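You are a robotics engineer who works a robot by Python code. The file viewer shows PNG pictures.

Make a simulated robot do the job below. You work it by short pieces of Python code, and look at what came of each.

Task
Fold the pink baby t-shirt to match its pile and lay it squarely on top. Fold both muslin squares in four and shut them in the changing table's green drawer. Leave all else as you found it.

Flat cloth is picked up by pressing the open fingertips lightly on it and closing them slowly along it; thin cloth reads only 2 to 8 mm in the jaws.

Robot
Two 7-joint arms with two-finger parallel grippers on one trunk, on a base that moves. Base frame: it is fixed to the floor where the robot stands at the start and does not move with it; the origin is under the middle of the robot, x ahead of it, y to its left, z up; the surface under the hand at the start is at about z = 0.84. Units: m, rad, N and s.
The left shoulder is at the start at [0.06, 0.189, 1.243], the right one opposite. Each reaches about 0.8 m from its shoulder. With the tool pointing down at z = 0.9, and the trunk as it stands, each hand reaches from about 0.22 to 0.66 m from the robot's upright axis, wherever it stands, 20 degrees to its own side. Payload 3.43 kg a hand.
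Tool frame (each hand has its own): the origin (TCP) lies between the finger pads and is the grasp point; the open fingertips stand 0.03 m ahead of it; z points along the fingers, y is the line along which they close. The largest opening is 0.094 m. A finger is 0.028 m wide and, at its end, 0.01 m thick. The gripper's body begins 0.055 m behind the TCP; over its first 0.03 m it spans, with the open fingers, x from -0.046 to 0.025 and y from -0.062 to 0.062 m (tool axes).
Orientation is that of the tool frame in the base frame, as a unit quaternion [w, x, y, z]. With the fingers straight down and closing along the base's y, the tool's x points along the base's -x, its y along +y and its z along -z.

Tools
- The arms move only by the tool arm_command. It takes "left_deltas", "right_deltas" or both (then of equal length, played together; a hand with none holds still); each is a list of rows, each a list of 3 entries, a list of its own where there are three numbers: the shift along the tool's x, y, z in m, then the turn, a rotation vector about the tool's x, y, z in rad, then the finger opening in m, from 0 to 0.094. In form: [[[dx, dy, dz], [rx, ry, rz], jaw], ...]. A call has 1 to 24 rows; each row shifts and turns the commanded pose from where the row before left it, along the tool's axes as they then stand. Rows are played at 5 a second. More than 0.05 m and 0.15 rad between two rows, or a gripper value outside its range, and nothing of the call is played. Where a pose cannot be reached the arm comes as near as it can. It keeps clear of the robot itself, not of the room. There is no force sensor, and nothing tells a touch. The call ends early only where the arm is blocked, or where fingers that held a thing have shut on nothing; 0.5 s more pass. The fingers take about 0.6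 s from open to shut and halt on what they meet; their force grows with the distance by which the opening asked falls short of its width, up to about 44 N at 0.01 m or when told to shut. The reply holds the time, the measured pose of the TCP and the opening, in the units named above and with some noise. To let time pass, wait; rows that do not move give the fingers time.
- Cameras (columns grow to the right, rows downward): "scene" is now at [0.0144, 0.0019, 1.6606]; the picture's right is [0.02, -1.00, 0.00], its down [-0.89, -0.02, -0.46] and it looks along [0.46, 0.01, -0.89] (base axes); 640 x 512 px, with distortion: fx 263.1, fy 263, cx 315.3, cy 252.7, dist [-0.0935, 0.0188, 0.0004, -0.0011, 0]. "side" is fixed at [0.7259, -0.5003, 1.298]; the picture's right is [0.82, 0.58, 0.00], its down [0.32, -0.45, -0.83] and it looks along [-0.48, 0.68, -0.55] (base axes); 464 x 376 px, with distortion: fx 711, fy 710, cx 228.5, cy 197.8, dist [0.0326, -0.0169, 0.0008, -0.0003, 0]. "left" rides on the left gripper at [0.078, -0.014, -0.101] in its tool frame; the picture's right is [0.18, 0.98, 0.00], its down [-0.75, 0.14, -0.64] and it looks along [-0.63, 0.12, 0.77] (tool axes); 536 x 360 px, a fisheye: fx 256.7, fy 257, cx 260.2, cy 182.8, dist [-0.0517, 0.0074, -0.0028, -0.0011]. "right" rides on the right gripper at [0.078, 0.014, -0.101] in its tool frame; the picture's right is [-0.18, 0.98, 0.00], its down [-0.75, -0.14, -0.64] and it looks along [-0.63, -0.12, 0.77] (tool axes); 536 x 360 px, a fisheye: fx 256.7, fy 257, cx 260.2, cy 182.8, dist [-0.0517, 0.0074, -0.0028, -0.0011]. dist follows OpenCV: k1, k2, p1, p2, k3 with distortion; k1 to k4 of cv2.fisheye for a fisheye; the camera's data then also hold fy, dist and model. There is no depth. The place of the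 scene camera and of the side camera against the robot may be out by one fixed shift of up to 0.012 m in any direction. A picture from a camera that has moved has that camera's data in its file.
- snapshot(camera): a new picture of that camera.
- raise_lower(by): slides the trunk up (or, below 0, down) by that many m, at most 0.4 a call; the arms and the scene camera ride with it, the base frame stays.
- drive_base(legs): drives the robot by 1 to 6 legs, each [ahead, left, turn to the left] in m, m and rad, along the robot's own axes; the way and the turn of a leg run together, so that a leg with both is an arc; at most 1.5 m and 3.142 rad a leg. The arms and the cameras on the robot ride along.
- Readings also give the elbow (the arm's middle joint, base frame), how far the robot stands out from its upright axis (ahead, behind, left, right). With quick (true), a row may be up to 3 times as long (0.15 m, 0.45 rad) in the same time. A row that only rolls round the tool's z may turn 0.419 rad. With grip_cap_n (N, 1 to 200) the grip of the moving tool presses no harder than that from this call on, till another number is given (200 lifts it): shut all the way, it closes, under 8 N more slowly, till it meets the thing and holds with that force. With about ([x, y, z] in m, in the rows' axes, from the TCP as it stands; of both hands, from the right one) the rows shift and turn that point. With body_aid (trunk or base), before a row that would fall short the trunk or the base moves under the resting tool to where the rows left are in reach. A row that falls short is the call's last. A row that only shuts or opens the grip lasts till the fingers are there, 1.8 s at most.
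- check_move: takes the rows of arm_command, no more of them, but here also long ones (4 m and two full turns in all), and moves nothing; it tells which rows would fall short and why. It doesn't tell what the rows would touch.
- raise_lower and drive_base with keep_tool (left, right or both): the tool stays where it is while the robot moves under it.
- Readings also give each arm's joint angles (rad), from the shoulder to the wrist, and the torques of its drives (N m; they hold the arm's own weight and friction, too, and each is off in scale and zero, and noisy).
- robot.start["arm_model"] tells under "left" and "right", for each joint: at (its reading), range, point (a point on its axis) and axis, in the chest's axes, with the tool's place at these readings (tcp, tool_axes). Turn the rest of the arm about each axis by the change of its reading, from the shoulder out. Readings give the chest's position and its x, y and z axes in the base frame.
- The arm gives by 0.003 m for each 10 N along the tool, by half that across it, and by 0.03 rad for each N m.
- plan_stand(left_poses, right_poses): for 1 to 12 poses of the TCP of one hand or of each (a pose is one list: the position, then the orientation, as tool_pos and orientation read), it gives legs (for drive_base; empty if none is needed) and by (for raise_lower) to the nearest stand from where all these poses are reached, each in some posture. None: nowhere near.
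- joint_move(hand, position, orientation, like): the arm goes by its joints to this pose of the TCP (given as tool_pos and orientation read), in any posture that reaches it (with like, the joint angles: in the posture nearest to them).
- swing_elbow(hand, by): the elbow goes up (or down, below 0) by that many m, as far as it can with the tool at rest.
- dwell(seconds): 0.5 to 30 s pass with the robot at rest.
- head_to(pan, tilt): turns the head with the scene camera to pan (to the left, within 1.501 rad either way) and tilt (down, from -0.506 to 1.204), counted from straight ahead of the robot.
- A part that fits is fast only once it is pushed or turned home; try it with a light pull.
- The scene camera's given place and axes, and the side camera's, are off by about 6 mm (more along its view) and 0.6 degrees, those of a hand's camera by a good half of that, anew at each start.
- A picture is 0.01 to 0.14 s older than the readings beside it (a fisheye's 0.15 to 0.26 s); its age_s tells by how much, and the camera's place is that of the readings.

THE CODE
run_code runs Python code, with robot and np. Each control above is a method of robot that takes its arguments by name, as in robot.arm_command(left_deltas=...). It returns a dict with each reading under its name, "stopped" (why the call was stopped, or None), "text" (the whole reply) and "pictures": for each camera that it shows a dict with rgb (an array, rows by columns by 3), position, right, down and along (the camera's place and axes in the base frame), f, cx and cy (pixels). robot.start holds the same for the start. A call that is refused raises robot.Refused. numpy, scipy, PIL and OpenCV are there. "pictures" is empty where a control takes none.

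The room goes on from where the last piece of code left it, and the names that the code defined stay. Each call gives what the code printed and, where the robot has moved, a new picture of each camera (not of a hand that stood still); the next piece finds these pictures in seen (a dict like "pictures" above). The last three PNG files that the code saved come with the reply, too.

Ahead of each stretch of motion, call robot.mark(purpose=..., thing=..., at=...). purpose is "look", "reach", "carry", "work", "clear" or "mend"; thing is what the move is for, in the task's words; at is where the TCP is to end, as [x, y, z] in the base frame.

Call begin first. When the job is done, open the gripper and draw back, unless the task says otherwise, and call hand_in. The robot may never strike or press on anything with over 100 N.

Request:
begin()

```text
The code runs in /workdir/runs/start0.
time: 0.0
left_tool_pos: [0.4824, 0.1919, 0.988]
left_orientation: [0.004, -0.001, 1.0, 0.0]
left_finger_gap: 0.094
left_joint angles: [0.007, 0.681, 0.391, 1.557, 0.0, 0.504, -0.007]
left_joint torques: [1.24, -14.22, -8.23, -1.85, 0.19, 0.05, 0.04]
left_elbow: [0.3161, 0.1909, 1.4131]
right_tool_pos: [0.3062, -0.164, 1.05]
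right_orientation: [0.001, 0.001, 1.0, 0.0]
right_finger_gap: 0.094
right_joint angles: [-0.099, -0.021, 0.721, 2.115, 0.002, 0.323, 0.101]
right_joint torques: [-0.63, -6.59, -7.35, -2.3, -0.13, 0.05, 0.02]
right_elbow: [0.185, -0.1759, 1.501]
trunk travel left (down, up): [-0.815, 0.175]
robot x, y, heading: [-0.0004, -0.0025, 0.0]
stands out: [0.53, 0.23, 0.26, 0.26]
chest position: [0.0019, 0.0, 1.243]
chest axes: [[1.0, 0.0, -0.0015], [0.0, 1.0, -0.0001], [0.0015, 0.0001, 1.0]]
head pan, tilt: [0.024, 1.093]
at 0 s; pictures: scene, right, left, side
```

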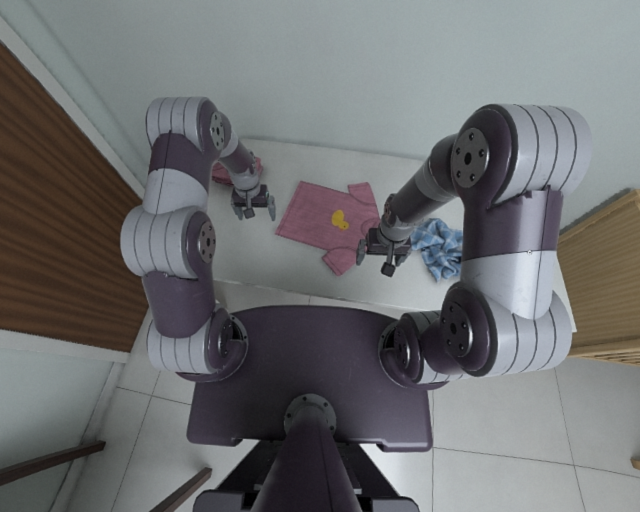

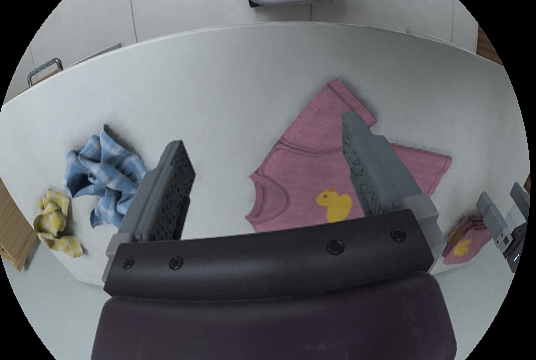

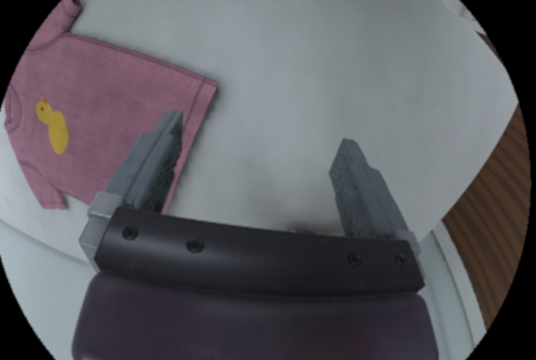

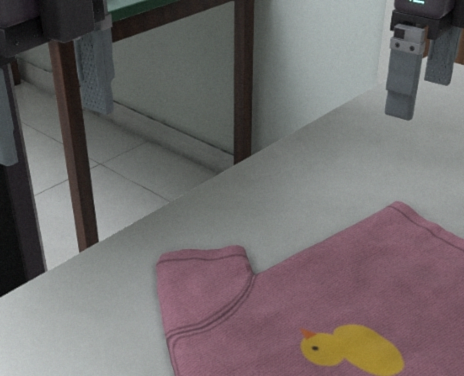

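```python
import numpy as np, cv2, json
from PIL import Image
from scipy.spatial.transform import Rotation as R
S=robot.start
print(S.keys())
for k,v in S['pictures'].items():
    print(k,{a:(b if a!='rgb' else b.shape) for a,b in v.items()})
print(S['arm_model'])
def save(p,name,crop=None,s=2):
    im=p['rgb'] if isinstance(p,dict) else p
    if crop: im=im[crop[1]:crop[3],crop[0]:crop[2]]
    im=cv2.resize(im,None,fx=s,fy=s,interpolation=cv2.INTER_CUBIC)
    Image.fromarray(im).save(name)
save(S['pictures']['scene'],'a.png',(160,110,600,350),3)
save(S['pictures']['right'],'b.png',None,2.5)
save(S['pictures']['left'],'c.png',None,2)
```

```text
dict_keys(['stopped', 'text', 'time', 'left_tool_pos', 'left_orientation', 'left_finger_gap', 'left_joint angles', 'left_joint torques', 'left_elbow', 'right_tool_pos', 'right_orientation', 'right_finger_gap', 'right_joint angles', 'right_joint torques', 'right_elbow', 'trunk travel left (down, up)', 'robot x, y, heading', 'stands out', 'chest position', 'chest axes', 'head pan, tilt', 'pictures', 'arm_model'])
scene {'position': array([0.0144, 0.0019, 1.6606]), 'right': array([ 0.0239, -0.9997,  0.    ]), 'down': array([-0.8882, -0.0212, -0.4589]), 'along': array([ 0.4588,  0.0109, -0.8885]), 'f': 263.1, 'cx': 315.3, 'cy': 252.7, 'fy': 263.0, 'dist': array([-0.0935,  0.0188,  0.0004, -0.0011,  0.    ]), 'model': 'radial', 'age_s': 0.026, 'rgb': (512, 640, 3)}
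right {'position': array([ 0.2283, -0.1488,  1.1505]), 'right': array([0.1852, 0.9828, 0.0013]), 'down': array([ 0.7525, -0.1426,  0.643 ]), 'along': array([ 0.6321, -0.118 , -0.7659]), 'f': 256.7, 'cx': 260.2, 'cy': 182.8, 'fy': 257.0, 'dist': array([-0.0517,  0.0074, -0.0028, -0.0011]), 'model': 'fisheye', 'age_s': 0.185, 'rgb': (360, 536, 3)}
left {'position': array([0.4039, 0.1776, 1.0888]), 'right': array([-0.1867,  0.9824, -0.0014]), 'down': array([0.7474, 0.143 , 0.6489]), 'along': array([ 0.6377,  0.1202, -0.7609]), 'f': 256.7, 'cx': 260.2, 'cy': 182.8, 'fy': 257.0, 'dist': array([-0.0517,  0.0074, -0.0028, -0.0011]), 'model': 'fisheye', 'age_s': 0.24, 'rgb': (360, 536, 3)}
side {'position': array([ 0.7259, -0.5003,  1.298 ]), 'right': array([0.817 , 0.5766, 0.    ]), 'down': array([ 0.3195, -0.4527, -0.8324]), 'along': array([-0.48  ,  0.6801, -0.5541]), 'f': 711.0, 'cx': 228.5, 'cy': 197.8, 'fy': 710.0, 'dist': array([ 0.0326, -0.0169,  0.0008, -0.0003,  0.    ]), 'model': 'radial', 'age_s': 0.044, 'rgb': (376, 464, 3)}
{'left': {'at': [0.0075, 0.67998, 0.39026, 1.55736, 0.0007, 0.5037, -0.00698], 'range': [[-2.25147, 2.25147], [-0.31416, 2.70526], [-0.45379, 1.65806], [0.03491, 2.56563], [-2.86234, 2.86234], [-2.00713, 0.95993], [-3.00197, 3.00197]], 'point': [[0.0582, 0.1887, -0.0995], [0.0581, 0.1887, 0.0005], [0.1577, 0.1895, 0.1241], [0.3136, 0.1907, 0.1701], [0.3864, 0.1912, 0.1119], [0.4771, 0.1919, -0.0481], [0.4779, 0.1919, -0.1181]], 'axis': [[-0.0015, -0.0001, 1.0], [-0.0076, 1.0, 0.0001], [-0.0076, 1.0, 0.0001], [-0.0076, 1.0, 0.0001], [-0.493, -0.0038, 0.87], [-0.0082, 1.0, -0.0003], [-0.0119, 0.0002, 0.9999]], 'slides': [False, False, False, False, False, False, False], 'tcp': [0.4795, 0.1919, -0.2531], 'tool_axes': [[-0.9999, -0.0012, -0.0119], [-0.0012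, 1.0, -0.0002], [0.0119, -0.0002, -0.9999]]}, 'right': {'at': [-0.09983, -0.02025, 0.72065, 2.11551, 0.00122, 0.32323, 0.10105], 'range': [[-2.25147, 2.25147], [-0.31416, 2.70526], [-0.45379, 1.65806], [0.03491, 2.56563], [-2.86234, 2.86234], [-2.00713, 0.95993], [-3.00197, 3.00197]], 'point': [[0.0582, -0.1889, -0.0995], [0.0581, -0.1889, 0.0005], [0.0546, -0.1893, 0.1592], [0.1827, -0.1764, 0.2584], [0.243, -0.1704, 0.1876], [0.3019, -0.1645, 0.0135], [0.3022, -0.1645, -0.0565]], 'axis': [[0.0015, 0.0001, -1.0], [-0.0997, 0.995, -0.0001], [-0.0997, 0.995, -0.0001], [-0.0997, 0.995, -0.0001], [0.3199, 0.032, -0.9469], [-0.0985, 0.9951, 0.0003], [0.0041, 0.0007, -1.0]], 'slides': [False, False, False, False, False, False, False], 'tcp': [0.3027, -0.1644, -0.1915], 'tool_axes': [[-1.0, 0.0024, -0.0041], [0.0024, 1.0, 0.0007], [0.0041, 0.0007, -1.0]]}}
at 0 s; pictures: a.png, b.png, c.png
```

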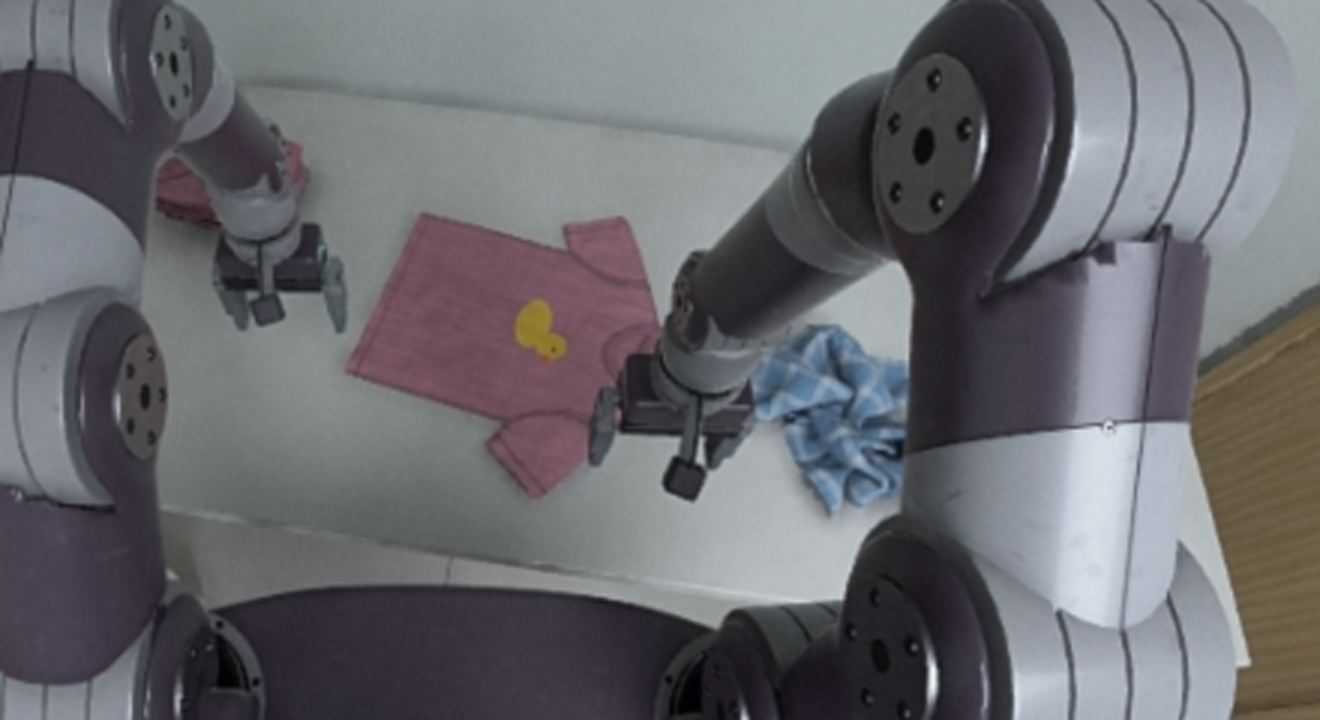

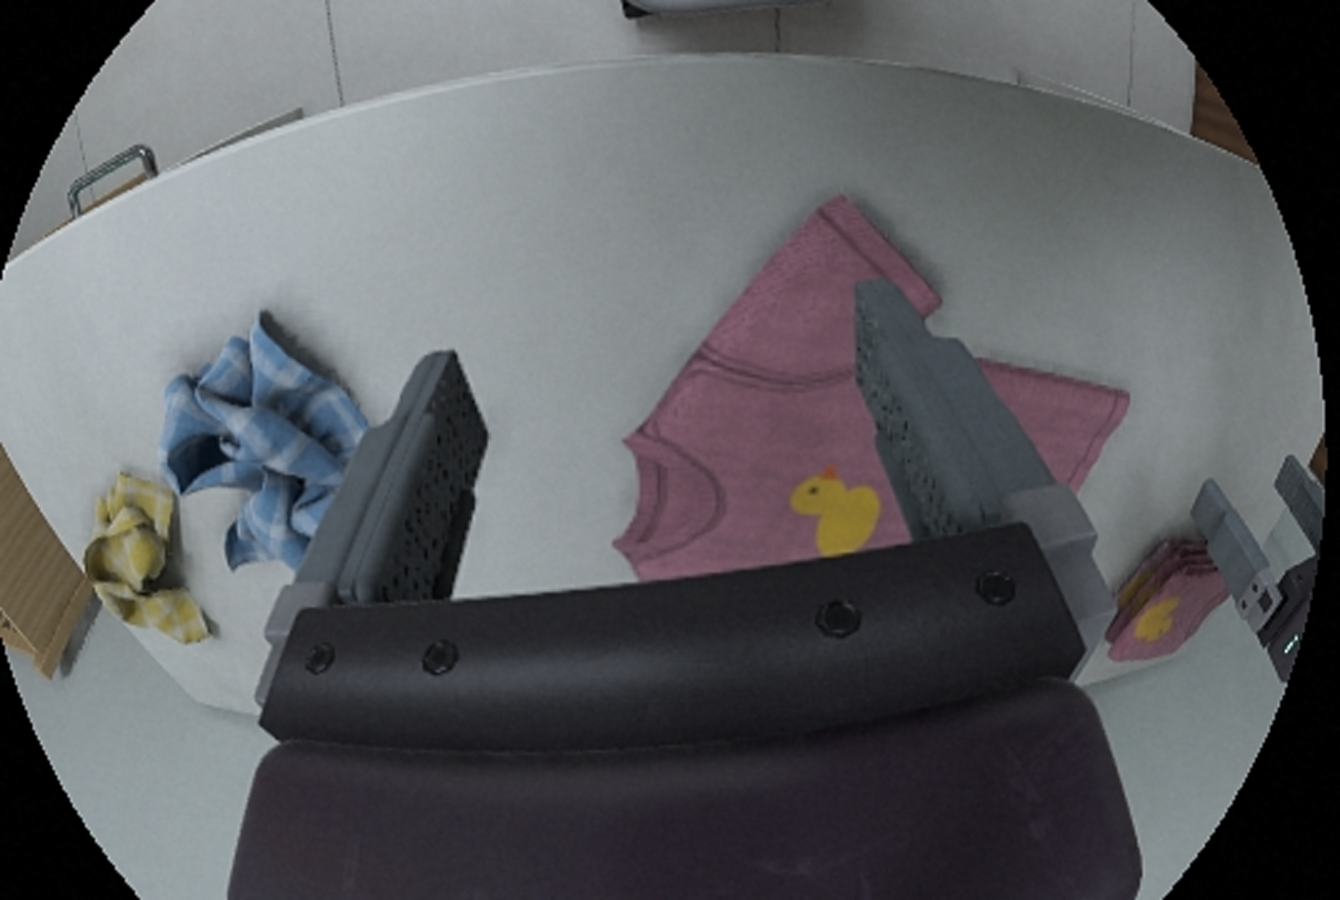

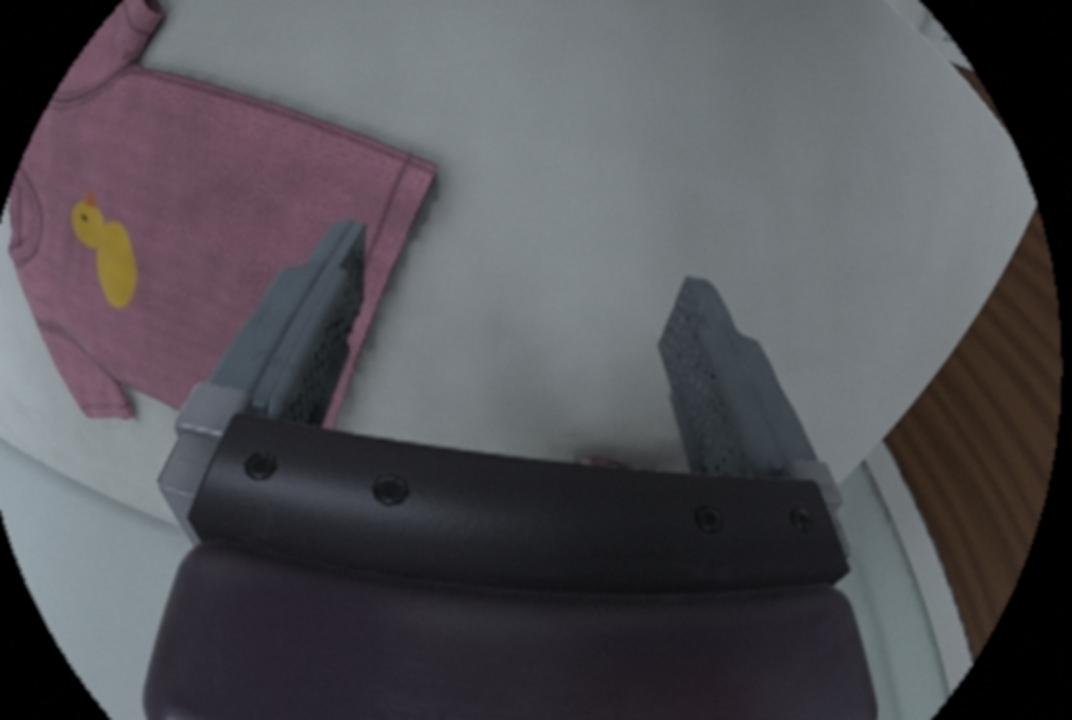

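```python
def K(p): return np.array([[p['f'],0,p['cx']],[0,p.get('fy',p['f']),p['cy']],[0,0,1.]])
def Rc(p):
    M=np.array([p['right'],p['down'],p['along']],float)
    u,s,vt=np.linalg.svd(M); return u@vt
def ray(p,uv):
    uv=np.array(uv,float).reshape(-1,1,2)
    if p['model']=='fisheye':
        x=(uv[:,0,0]-p['cx'])/p['f']; y=(uv[:,0,1]-p['cy'])/p['fy']
        td=np.hypot(x,y); th=td.copy(); k=p['dist']
        for _ in range(20):
            t2=th*th
            f=th*(1+k[0]*t2+k[1]*t2**2+k[2]*t2**3+k[3]*t2**4)-td
            df=1+3*k[0]*t2+5*k[1]*t2**2+7*k[2]*t2**3+9*k[3]*t2**4
            th=th-f/df
        s=np.sin(th)/np.maximum(td,1e-9)
        d=np.c_[x*s,y*s,np.cos(th)]
    else:
        n=cv2.undistortPointsIter(uv,K(p),np.array(p['dist'],float),None,None,(3,100,1e-9))[:,0]
        d=np.c_[n,np.ones(len(n))]
    d=d@Rc(p); return d/np.linalg.norm(d,axis=1,keepdims=True)
def proj(p,P):
    P=np.array(P,float).reshape(-1,3); c=(P-np.array(p['position']))@Rc(p).T
    k=p['dist']
    if p['model']=='fisheye':
        r=np.hypot(c[:,0],c[:,1]); th=np.arctan2(r,c[:,2]); t2=th*th
        td=th*(1+k[0]*t2+k[1]*t2**2+k[2]*t2**3+k[3]*t2**4); s=td/np.maximum(r,1e-9)
        uv=np.c_[c[:,0]*s*p['f']+p['cx'],c[:,1]*s*p['fy']+p['cy']]
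        uv[th>1.35]=-1000
    else:
        z=np.where(c[:,2]>1e-3,c[:,2],1e-3); x=c[:,0]/z;y=c[:,1]/z; r2=x*x+y*y
        g=1+k[0]*r2+k[1]*r2**2+k[4]*r2**3
        xd=x*g+2*k[2]*x*y+k[3]*(r2+2*x*x); yd=y*g+k[2]*(r2+2*y*y)+2*k[3]*x*y
        uv=np.c_[xd*p['f']+p['cx'],yd*p['fy']+p['cy']]
        uv[(c[:,2]<=1e-3)|(r2>(4 if p['f']<400 else 0.6))]=-1000
    return uv
def onz(p,uv,z):
    d=ray(p,uv); o=np.array(p['position']); return o+d*((z-o[2])/d[:,2:3])
def tri(*obs):
    A=np.zeros((3,3));b=np.zeros(3);L=[]
    for p,uv in obs:
        d=ray(p,uv)[0];o=np.array(p['position']);M=np.eye(3)-np.outer(d,d);A+=M;b+=M@o;L.append((M,o))
    X=np.linalg.solve(A,b); return X,[round(float(np.linalg.norm(M@(X-o))),4) for M,o in L]
def ortho(p,z,x0,x1,y0,y1,res=0.001,grid=0.05,name=None,pts=None):
    # picture: up=+x, left=+y
    xs=np.arange(x1,x0,-res); ys=np.arange(y1,y0,-res)
    X,Y=np.meshgrid(xs,ys,indexing='ij')
    uv=proj(p,np.c_[X.ravel(),Y.ravel(),np.full(X.size,z)]).astype(np.float32)
    im=cv2.remap(p['rgb'],uv[:,0].reshape(X.shape),uv[:,1].reshape(X.shape),cv2.INTER_CUBIC)
    if grid:
        ov=im.copy()
        for x in np.arange(np.ceil(x0/grid)*grid,x1,grid):
            r=int(round((x1-x)/res)); cv2.line(ov,(0,r),(im.shape[1],r),(255,255,0),1)
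        for y in np.arange(np.ceil(y0/grid)*grid,y1,grid):
            c=int(round((y1-y)/res)); cv2.line(ov,(c,0),(c,im.shape[0]),(255,255,0),1)
        im=cv2.addWeighted(ov,0.25,im,0.75,0)
        for x in np.arange(np.ceil(x0/grid)*grid,x1,grid):
            r=int(round((x1-x)/res)); cv2.putText(im,'%.2f'%x,(0,r+4),0,0.4,(255,0,0),1)
        for y in np.arange(np.ceil(y0/grid)*grid,y1,grid):
            c=int(round((y1-y)/res)); cv2.putText(im,'%.2f'%y,(c-16,12),0,0.4,(255,0,0),1)
    if pts is not None:
        for q in pts: cv2.circle(im,(int(round((y1-q[1])/res)),int(round((x1-q[0])/res))),3,(0,255,0),-1)
    if name: Image.fromarray(im).save(name)
    return im
P0=S['pictures']
np.set_printoptions(precision=4,suppress=True,linewidth=160)
# triangulate some features
print('hem near corner',tri((P0['scene'],(160+347/3-.33,110+372/3-.33)),(P0['left'],(438/2,166/2)),(P0['right'],(1130/2.5,393/2.5)),(P0['side'],(397,201))))
print('sleeve tip',tri((P0['scene'],(160+537/3-.33,110+497/3-.33)),(P0['right'],(842/2.5,195/2.5)),(P0['side'],(159,255))))
print('eye',tri((P0['scene'],(160+554/3-.33,110+349/3-.33)),(P0['left'],(84/2,217/2)),(P0['right'],(813/2.5,490/2.5)),(P0['side'],(315,348))))
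ortho(P0['scene'],0.84,0.1,0.9,-0.9,0.6,0.0012,0.1,'a.png')
ortho(P0['right'],0.84,0.1,0.9,-0.9,0.6,0.0012,0.1,'b.png')
save(P0['right'],'c.png',(420,190,536,300),8)
```

```text
hem near corner (array([0.4929, 0.1561, 0.8496]), [0.0122, 0.0069, 0.0093, 0.0033])
sleeve tip (array([ 0.339 , -0.0702,  0.8474]), [0.0115, 0.0093, 0.0035])
eye (array([ 0.5332, -0.0953,  0.8502]), [0.0111, 0.0047, 0.0067, 0.0026])
at 0 s; pictures: a.png, b.png, c.png
```

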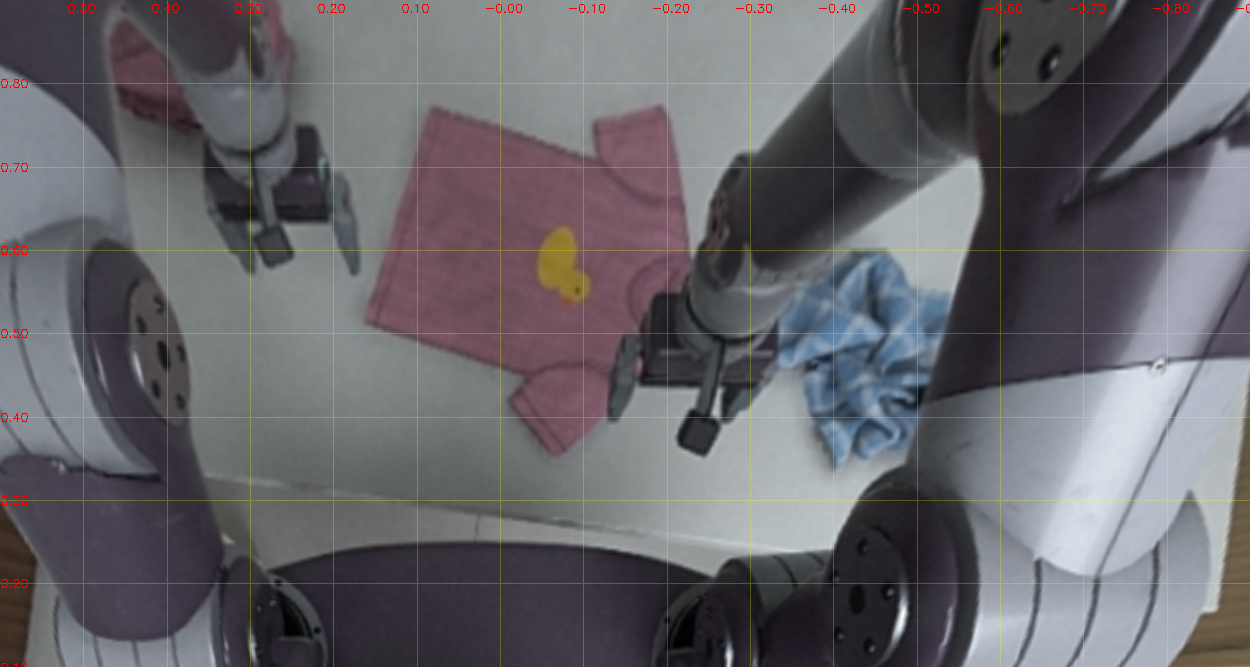

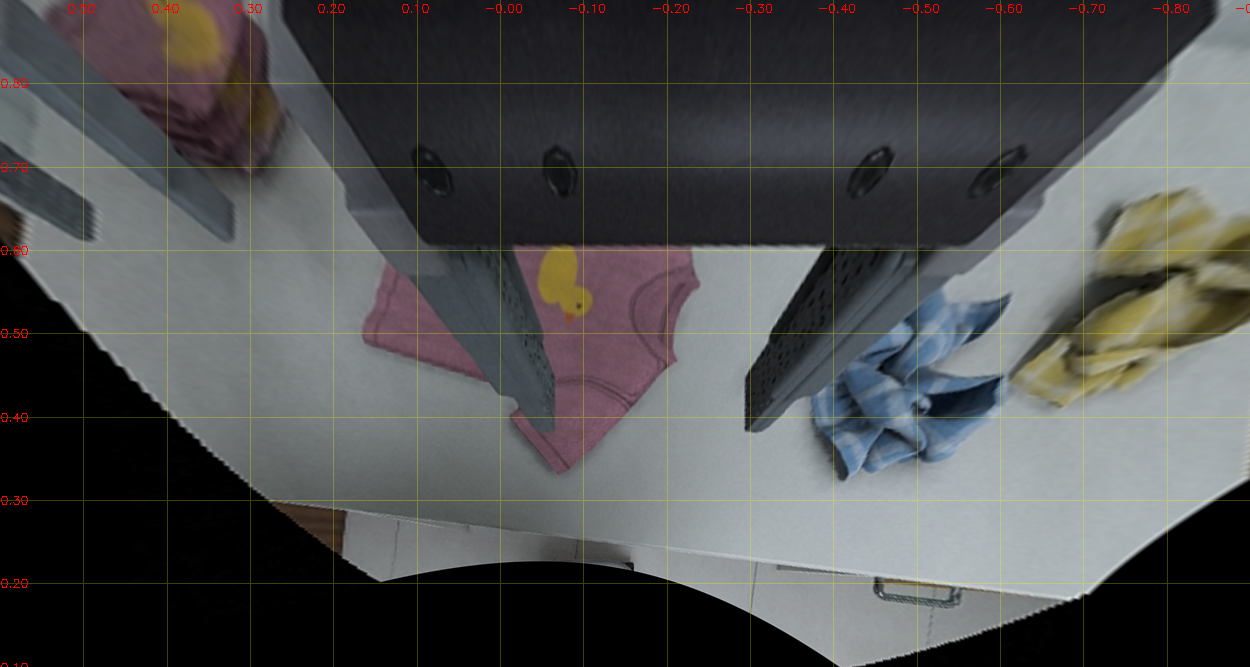

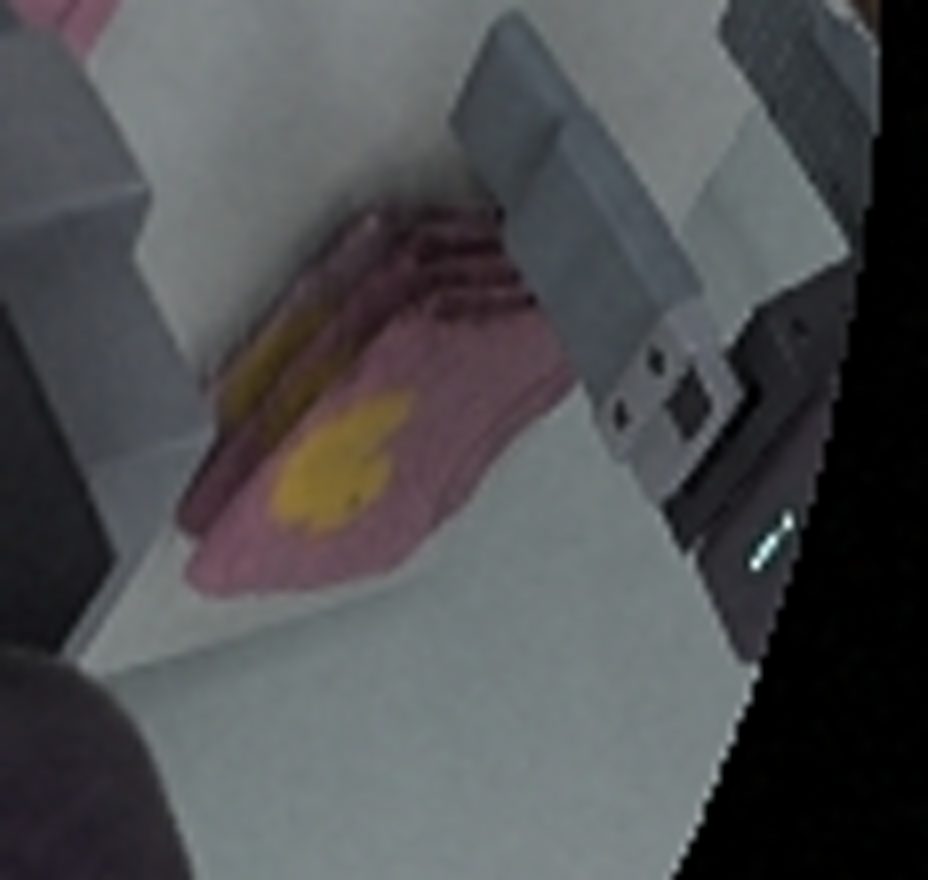

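```python
R0=R.from_quat([0,1,0,0])
def q2R(q): return R.from_quat([q[1],q[2],q[3],q[0]])
def R2q(r):
    q=r.as_quat(); return [float(q[3]),float(q[0]),float(q[1]),float(q[2])]
def ori(yaw=0,tilt=0,roll=0,side=0):
    # degrees. yaw: heading of the hand; tilt: fingers lean toward that heading; roll: about the fingers (ccw from above); side: fingers lean to the hand's left
    return R.from_euler('z',yaw,degrees=True)*R.from_euler('y',-tilt,degrees=True)*R.from_euler('x',side,degrees=True)*R.from_euler('z',roll,degrees=True)*R0
last=S
cmd={}
def sync(r=None,hands=('left','right')):
    r=r or last
    for h in hands:
        j=cmd[h][2] if h in cmd else 0.094
        cmd[h]=(np.array(r[h+'_tool_pos'],float),q2R(r[h+'_orientation']),j)
sync(S)
def rows_from(start,poses):
    p,r,j=start; out=[]
    for (p2,r2,j2) in poses:
        out.append([[float(a) for a in r.inv().apply(np.array(p2)-p)],[float(a) for a in (r.inv()*r2).as_rotvec()],float(np.clip(j2,0,0.094))])
        p,r=np.array(p2,float),r2
    return out
def nrows(a,b,v=0.04,w=0.14):
    return max(1,int(np.ceil(max(np.linalg.norm(np.array(b[0])-a[0])/v,(a[1].inv()*b[1]).magnitude()/w)-1e-6)))
def seg(a,b,n=None,v=0.04,w=0.14):
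    n=n or nrows(a,b,v,w); rv=(a[1].inv()*b[1]).as_rotvec()
    return [(np.array(a[0])+(np.array(b[0])-a[0])*t,a[1]*R.from_rotvec(rv*t),a[2]+(b[2]-a[2])*t) for t in np.arange(1,n+1)/n]
def report(r):
    for h in ('left','right'):
        if h+'_tool_pos' in r:
            e=np.array(r[h+'_tool_pos'])-cmd[h][0]
            print(h,np.array(r[h+'_tool_pos']),'err',e,'rot %.3f'%(cmd[h][1].inv()*q2R(r[h+'_orientation'])).magnitude(),'gap',r[h+'_finger_gap'],'q',np.round(r[h+'_joint angles'],2),'tau',np.round(r[h+'_joint torques'],1))
    print('t',r['time'],'base',r.get('robot x, y, heading'),'chest z',r['chest position'][2],'stopped',r['stopped'])
def play(left=None,right=None,quiet=False,**kw):
    global last
    n=max(len(left or []),len(right or []))
    L={}
    for h,ps in (('left',left),('right',right)):
        if ps: L[h]=list(ps)+[ps[-1]]*(n-len(ps))
    nc=int(np.ceil(n/24)); per=int(np.ceil(n/nc))
    for i in range(0,n,per):
        a={h+'_deltas':rows_from(cmd[h],L[h][i:i+per]) for h in L}
        r=robot.arm_command(**a,**kw); last=r
        for h in L:
            e=L[h][i:i+per][-1]; cmd[h]=(np.array(e[0],float),e[1],e[2])
        if r['stopped']:
            print('STOPPED',r['text'][:900]); report(r); sync(r,list(L)); raise RuntimeError('stopped')
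    if not quiet: report(r)
    return r
def check(left=None,right=None):
    a={h+'_deltas':rows_from(cmd[h],ps) for h,ps in (('left',left),('right',right)) if ps}
    r=robot.check_move(**a); print(r['text'][:900]); return r
# arm model
AM=S['arm_model']
def fk(h,q):
    m=AM[h]; Rm=np.eye(3); t=np.zeros(3); pts=[]
    for i in range(7):
        a=np.array(m['axis'][i]); a=a/np.linalg.norm(a); c=np.array(m['point'][i])
        pts.append(Rm@c+t)
        Ri=R.from_rotvec(a*(q[i]-m['at'][i])).as_matrix()
        t=Rm@(c-Ri@c)+t; Rm=Rm@Ri
    return Rm@np.array(m['tcp'])+t, R.from_matrix(Rm@np.array(m['tool_axes']).T), np.array(pts)
tgt=(np.array([0.60,0.27,1.06]),ori(18,12),0.094)
check(left=seg(cmd['left'],tgt))
print(robot.check_move(left_deltas=[[[0,0,0],[0,0,0],0.094]]).keys())
```

```text
every row is in reach
dict_keys(['stopped', 'text', 'every row is in reach', 'pictures'])
at 0 s; pictures: scene, side
```

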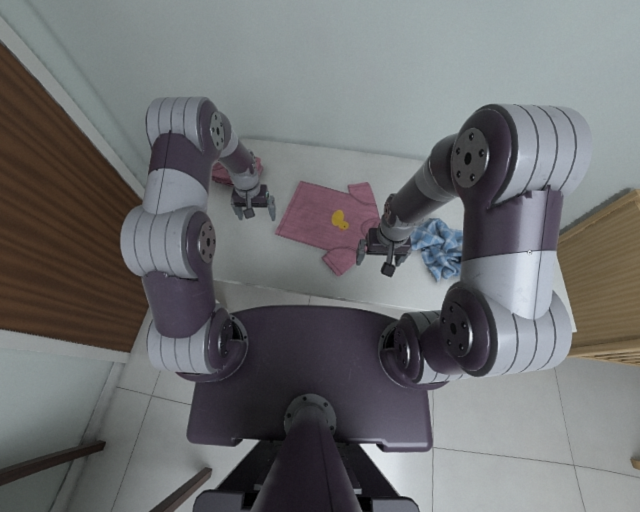

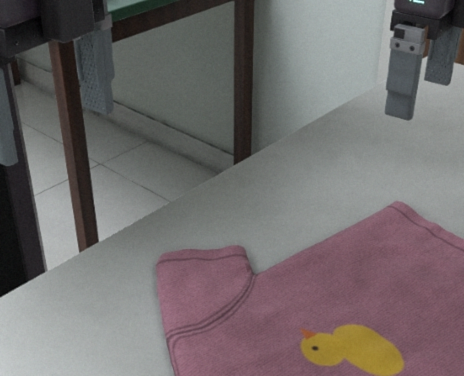

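```python
# hand camera in the tool frame
HC={}
for h in ('left','right'):
    p=P0[h]; r=q2R(S[h+'_orientation']); t=np.array(S[h+'_tool_pos'])
    HC[h]=(r.inv().apply(p['position']-t),r.inv().apply(Rc(p)))
def handcam(h,pos,rot):
    p=dict(P0[h]); p['position']=np.array(pos)+rot.apply(HC[h][0]); M=rot.apply(HC[h][1]); p['right'],p['down'],p['along']=M; return p
pile=np.array([[0.69,0.27,0.84],[0.72,0.46,0.84],[0.86,0.25,0.89],[0.88,0.44,0.89],[0.79,0.35,0.89]])
for pos,o in [([0.68,0.31,1.06],ori(15,28)),([0.70,0.32,1.07],ori(14,30)),([0.66,0.30,1.08],ori(14,25))]:
    print(proj(handcam('left',pos,o),pile).round().tolist(), handcam('left',pos,o)['position'])
    check(left=seg(cmd['left'],(np.array(pos),o,0.094)))
```

```text
[[240.0, -16.0], [361.0, 65.0], [178.0, 97.0], [291.0, 141.0], [264.0, 88.0]] [0.5714 0.2663 1.1131]
every row is in reach
[[240.0, -40.0], [367.0, 43.0], [178.0, 77.0], [296.0, 122.0], [267.0, 65.0]] [0.5889 0.2777 1.119 ]
every row is in reach
[[243.0, 2.0], [354.0, 74.0], [186.0, 107.0], [291.0, 147.0], [266.0, 97.0]] [0.5535 0.2589 1.1391]
every row is in reach
at 0 s; pictures: scene, side
```

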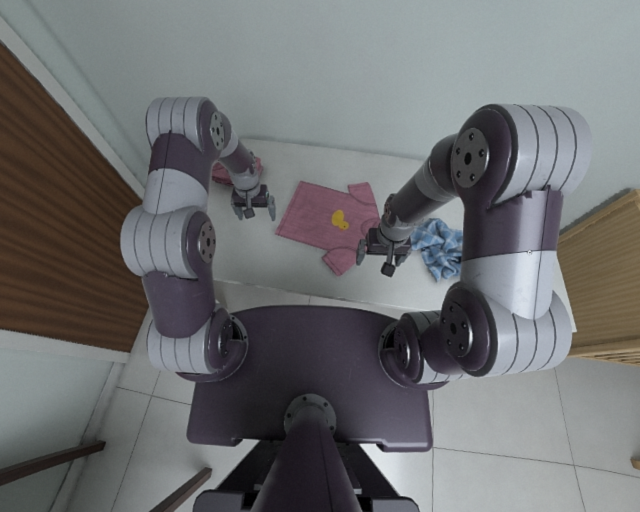

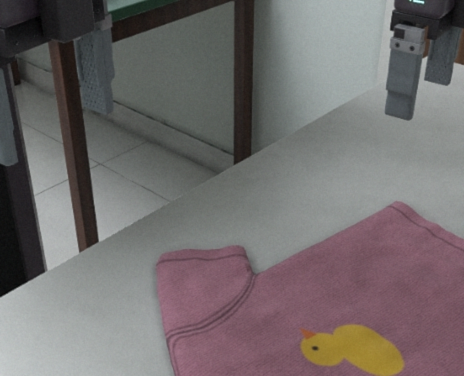

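```python
pos,o=np.array([0.65,0.29,1.05]),ori(12,15)
print(proj(handcam('left',pos,o),pile).round().tolist())
robot.mark(purpose='look',thing='pile of pink t-shirts',at=pos.tolist())
r=play(left=seg(cmd['left'],(pos,o,0.094)))
print(r['pictures'].keys())
def snap(c): return robot.snapshot(camera=c)['pictures'][c]
PL1=snap('left')
save(PL1,'a.png',(130,0,430,240),4)
```

```text
[[240.0, 49.0], [355.0, 118.0], [187.0, 158.0], [294.0, 196.0], [267.0, 148.0]]
left [0.6499 0.2901 1.0502] err [-0.0001  0.0001  0.0002] rot 0.004 gap 0.094 q [ 0.17  1.02  0.12  0.98 -0.01  0.76  0.04] tau [  0.8 -18.7 -10.4  -3.6   0.2  -0.2   0.1]
right [ 0.3064 -0.1636  1.0503] err [0.0002 0.0004 0.0003] rot 0.002 gap 0.094 q [-0.1  -0.02  0.72  2.12  0.    0.32  0.1 ] tau [-0.7 -7.  -7.3 -2.1 -0.2  0.   0. ]
t 2.3 base [-0.0004, -0.0025, 0.0] chest z 1.243 stopped None
dict_keys([])
at 2 s; pictures: scene, left, side, a.png
```

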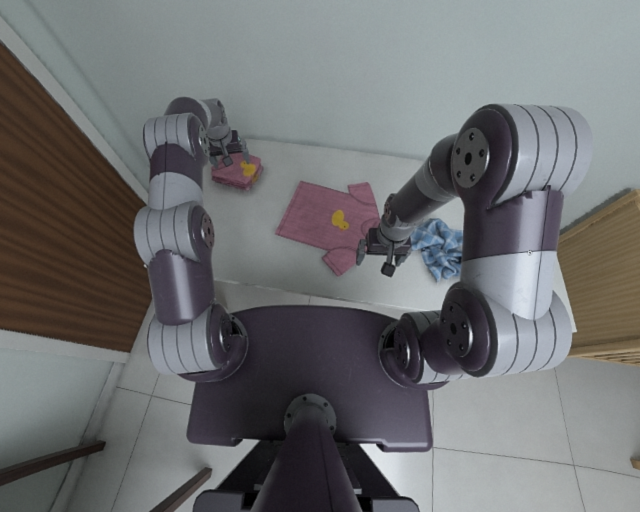

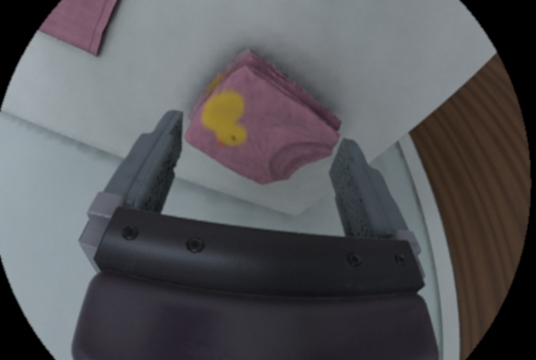

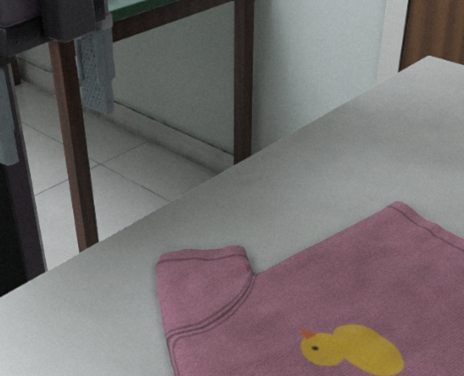

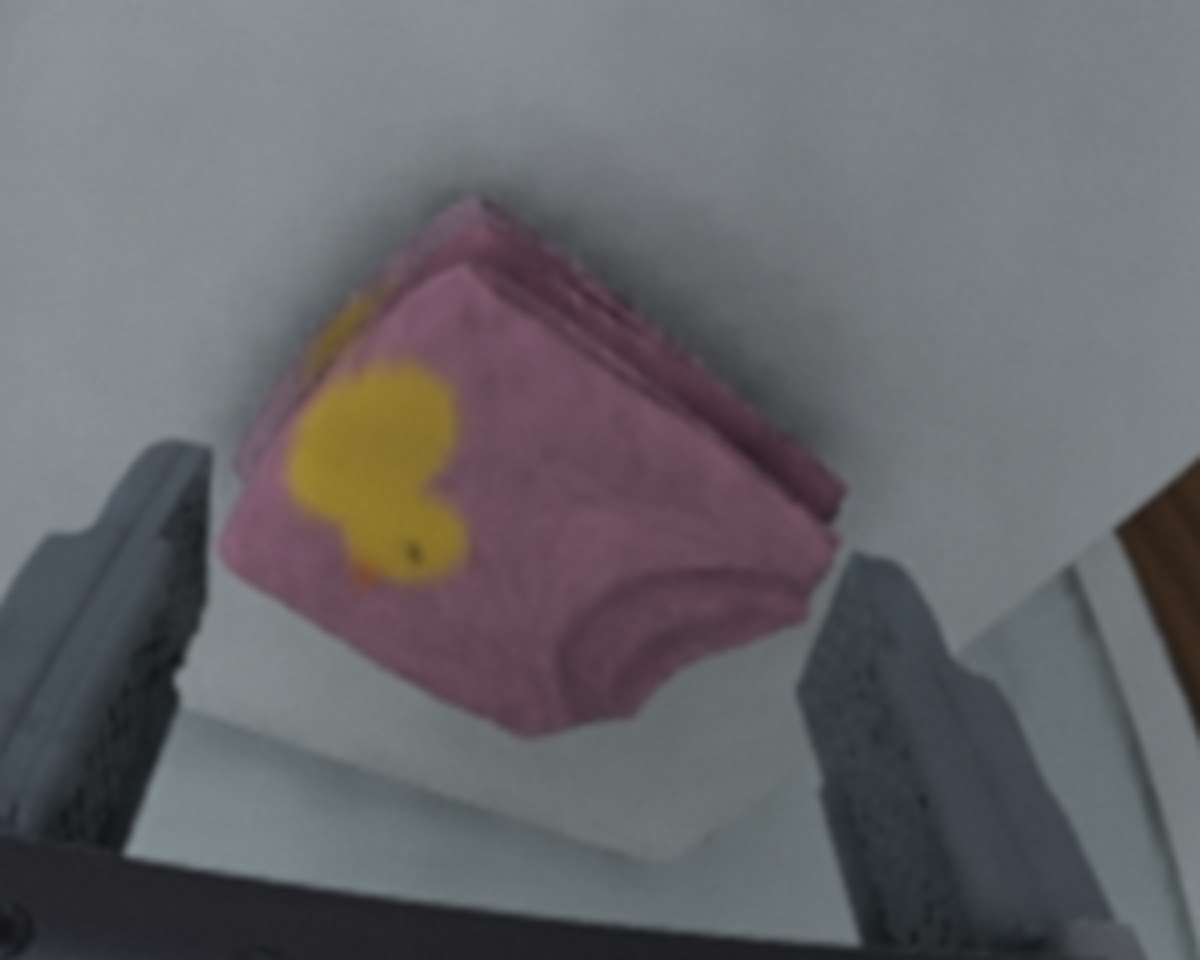

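```python
def avg(c,n=6):
    ps=[snap(c) for _ in range(n)]
    p=dict(ps[-1]); p['rgb']=np.mean([q['rgb'].astype(float) for q in ps],0).round().astype(np.uint8)
    for k in ('position','right','down','along'): p[k]=np.mean([q[k] for q in ps],0)
    return p
PL1=avg('left'); PS1=avg('scene'); PR1=avg('right'); PD1=avg('side')
def enh(im,g=1.5):
    a=im.astype(float); b=cv2.GaussianBlur(a,(0,0),1.5); return np.clip((a+1.0*(a-b))*g,0,255).astype(np.uint8)
save(enh(PS1['rgb'],1.3),'a.png',(200,135,290,205),12)
save(enh(PL1['rgb']),'b.png',(170,30,360,200),6)
save(enh(PR1['rgb']),'c.png',(420,190,536,300),8)
print(robot.snapshot(camera='left')['text'][:300])
```

```text
taken
at 2 s; pictures: a.png, b.png, c.png
```

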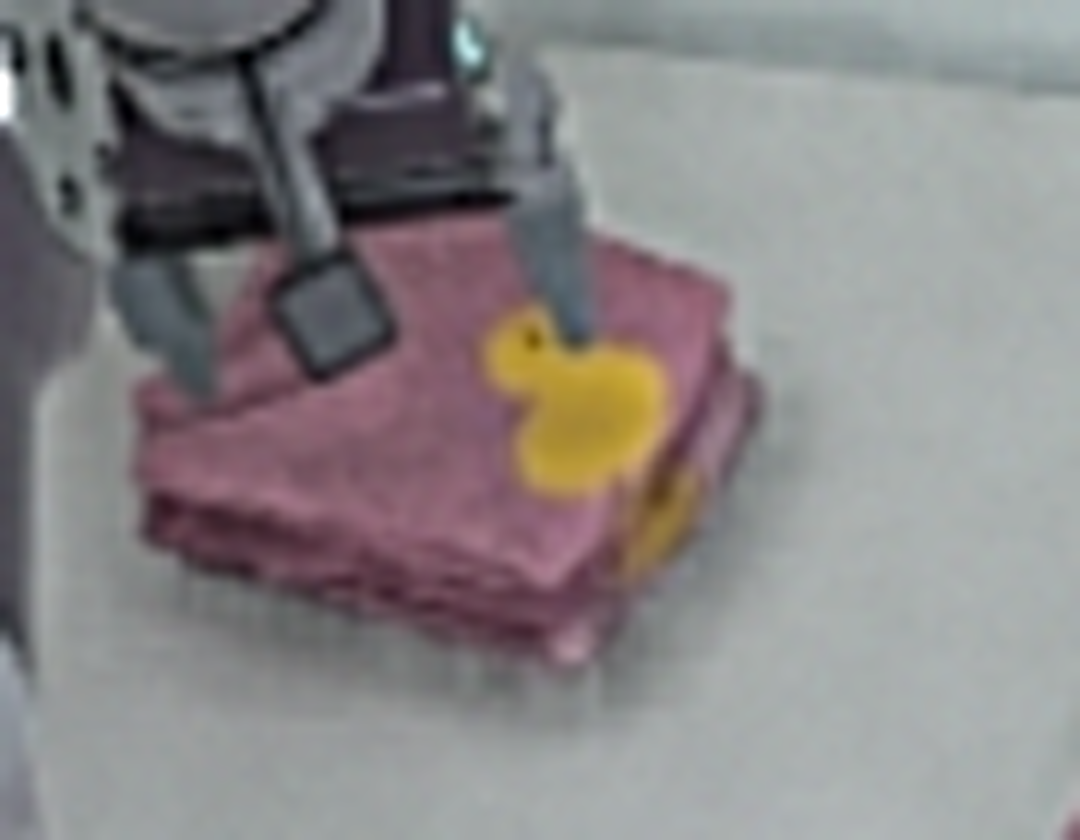

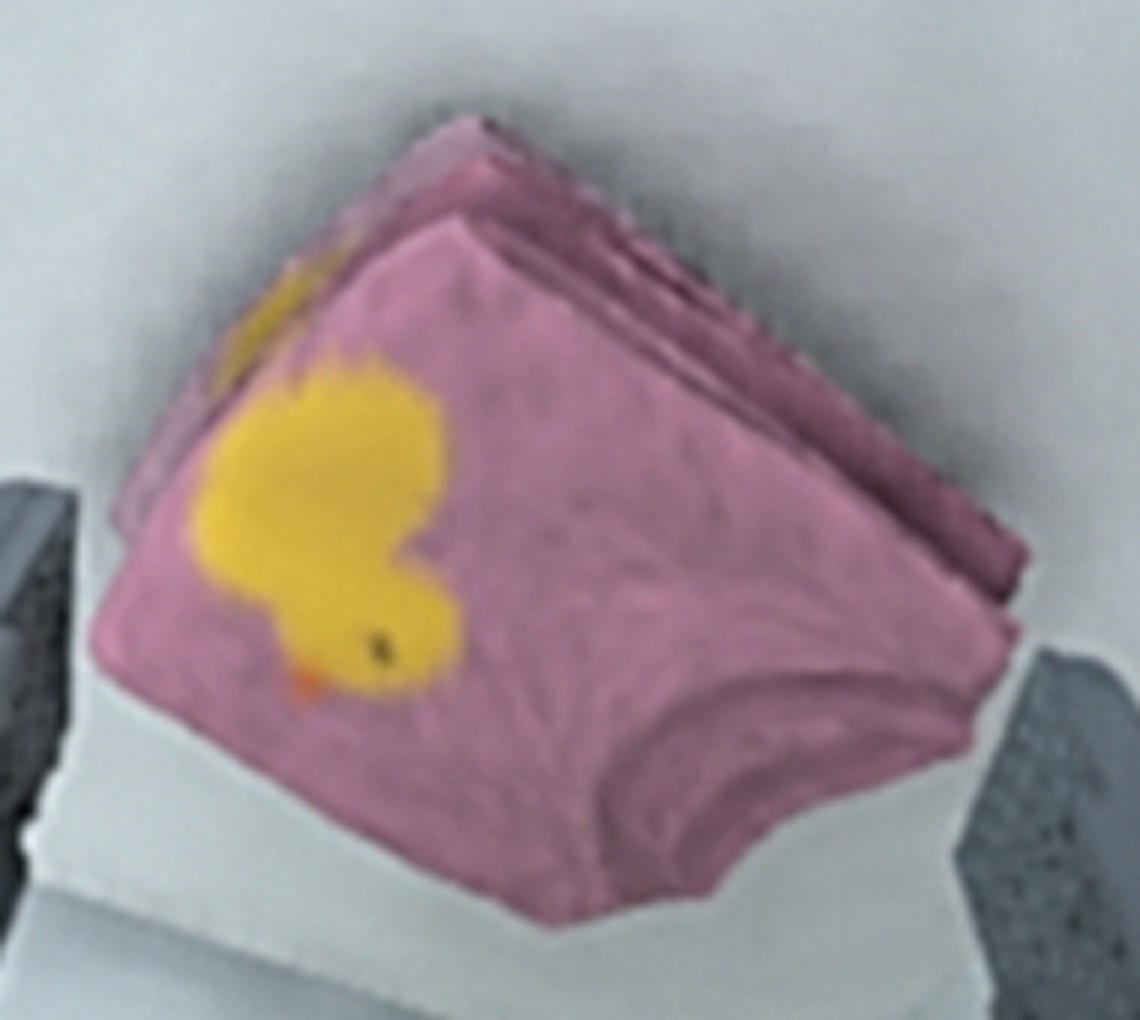

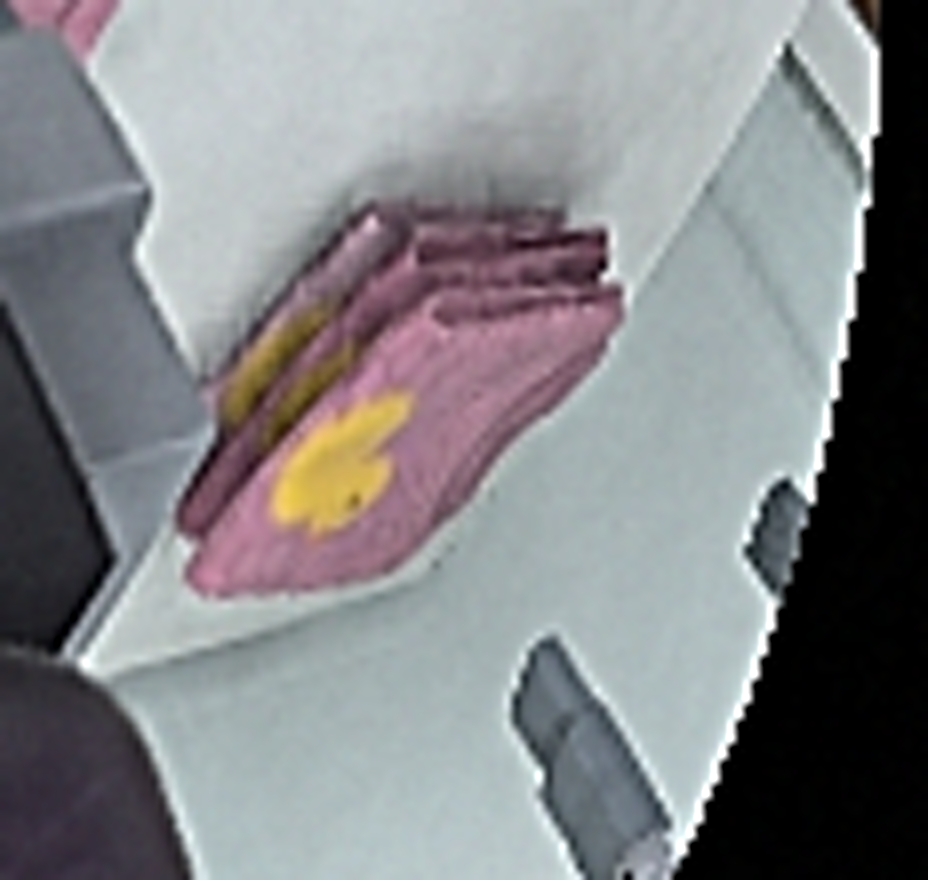

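```python
def cp(x0,y0,s): return lambda X,Y:(x0+(X+.5)/s-.5,y0+(Y+.5)/s-.5)
a=cp(200,135,12);b=cp(170,30,6);c=cp(420,190,8)
print('eye',tri((PL1,b(379,650)),(PR1,c(354,499))), tri((PS1,a(533,338)),(PL1,b(379,650)),(PR1,c(354,499))))
print('near fold corner',tri((PL1,b(458,215)),(PR1,c(430,305))))
print('far fold corner',tri((PL1,b(95,655)),(PR1,c(192,585))))
print('near shoulder',tri((PL1,b(1018,628)),(PR1,c(622,292))))
print('far shoulder',tri((PL1,b(552,930)),(PR1,c(395,572))))
print('bottom corner',tri((PL1,b(475,117)),(PR1,c(372,210))))
save(enh(PS1['rgb'],1.3),'a.png',(265,170,395,285),9)
save(enh(PR1['rgb']),'b.png',(235,65,465,245),5)
save(enh(P0['left']['rgb']),'c.png',(0,0,240,220),5)
```

```text
eye (array([0.7763, 0.2998, 0.9004]), [0.004, 0.004]) (array([0.7881, 0.3039, 0.9007]), [0.0141, 0.0071, 0.0101])
near fold corner (array([0.6758, 0.2812, 0.8942]), [0.0049, 0.0049])
far fold corner (array([0.8083, 0.2415, 0.8953]), [0.0035, 0.0035])
near shoulder (array([0.7217, 0.4246, 0.8895]), [0.0034, 0.0034])
far shoulder (array([0.8562, 0.3707, 0.8999]), [0.003, 0.003])
bottom corner (array([0.6759, 0.2803, 0.8534]), [0.0046, 0.0046])
at 2 s; pictures: a.png, b.png, c.png
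```

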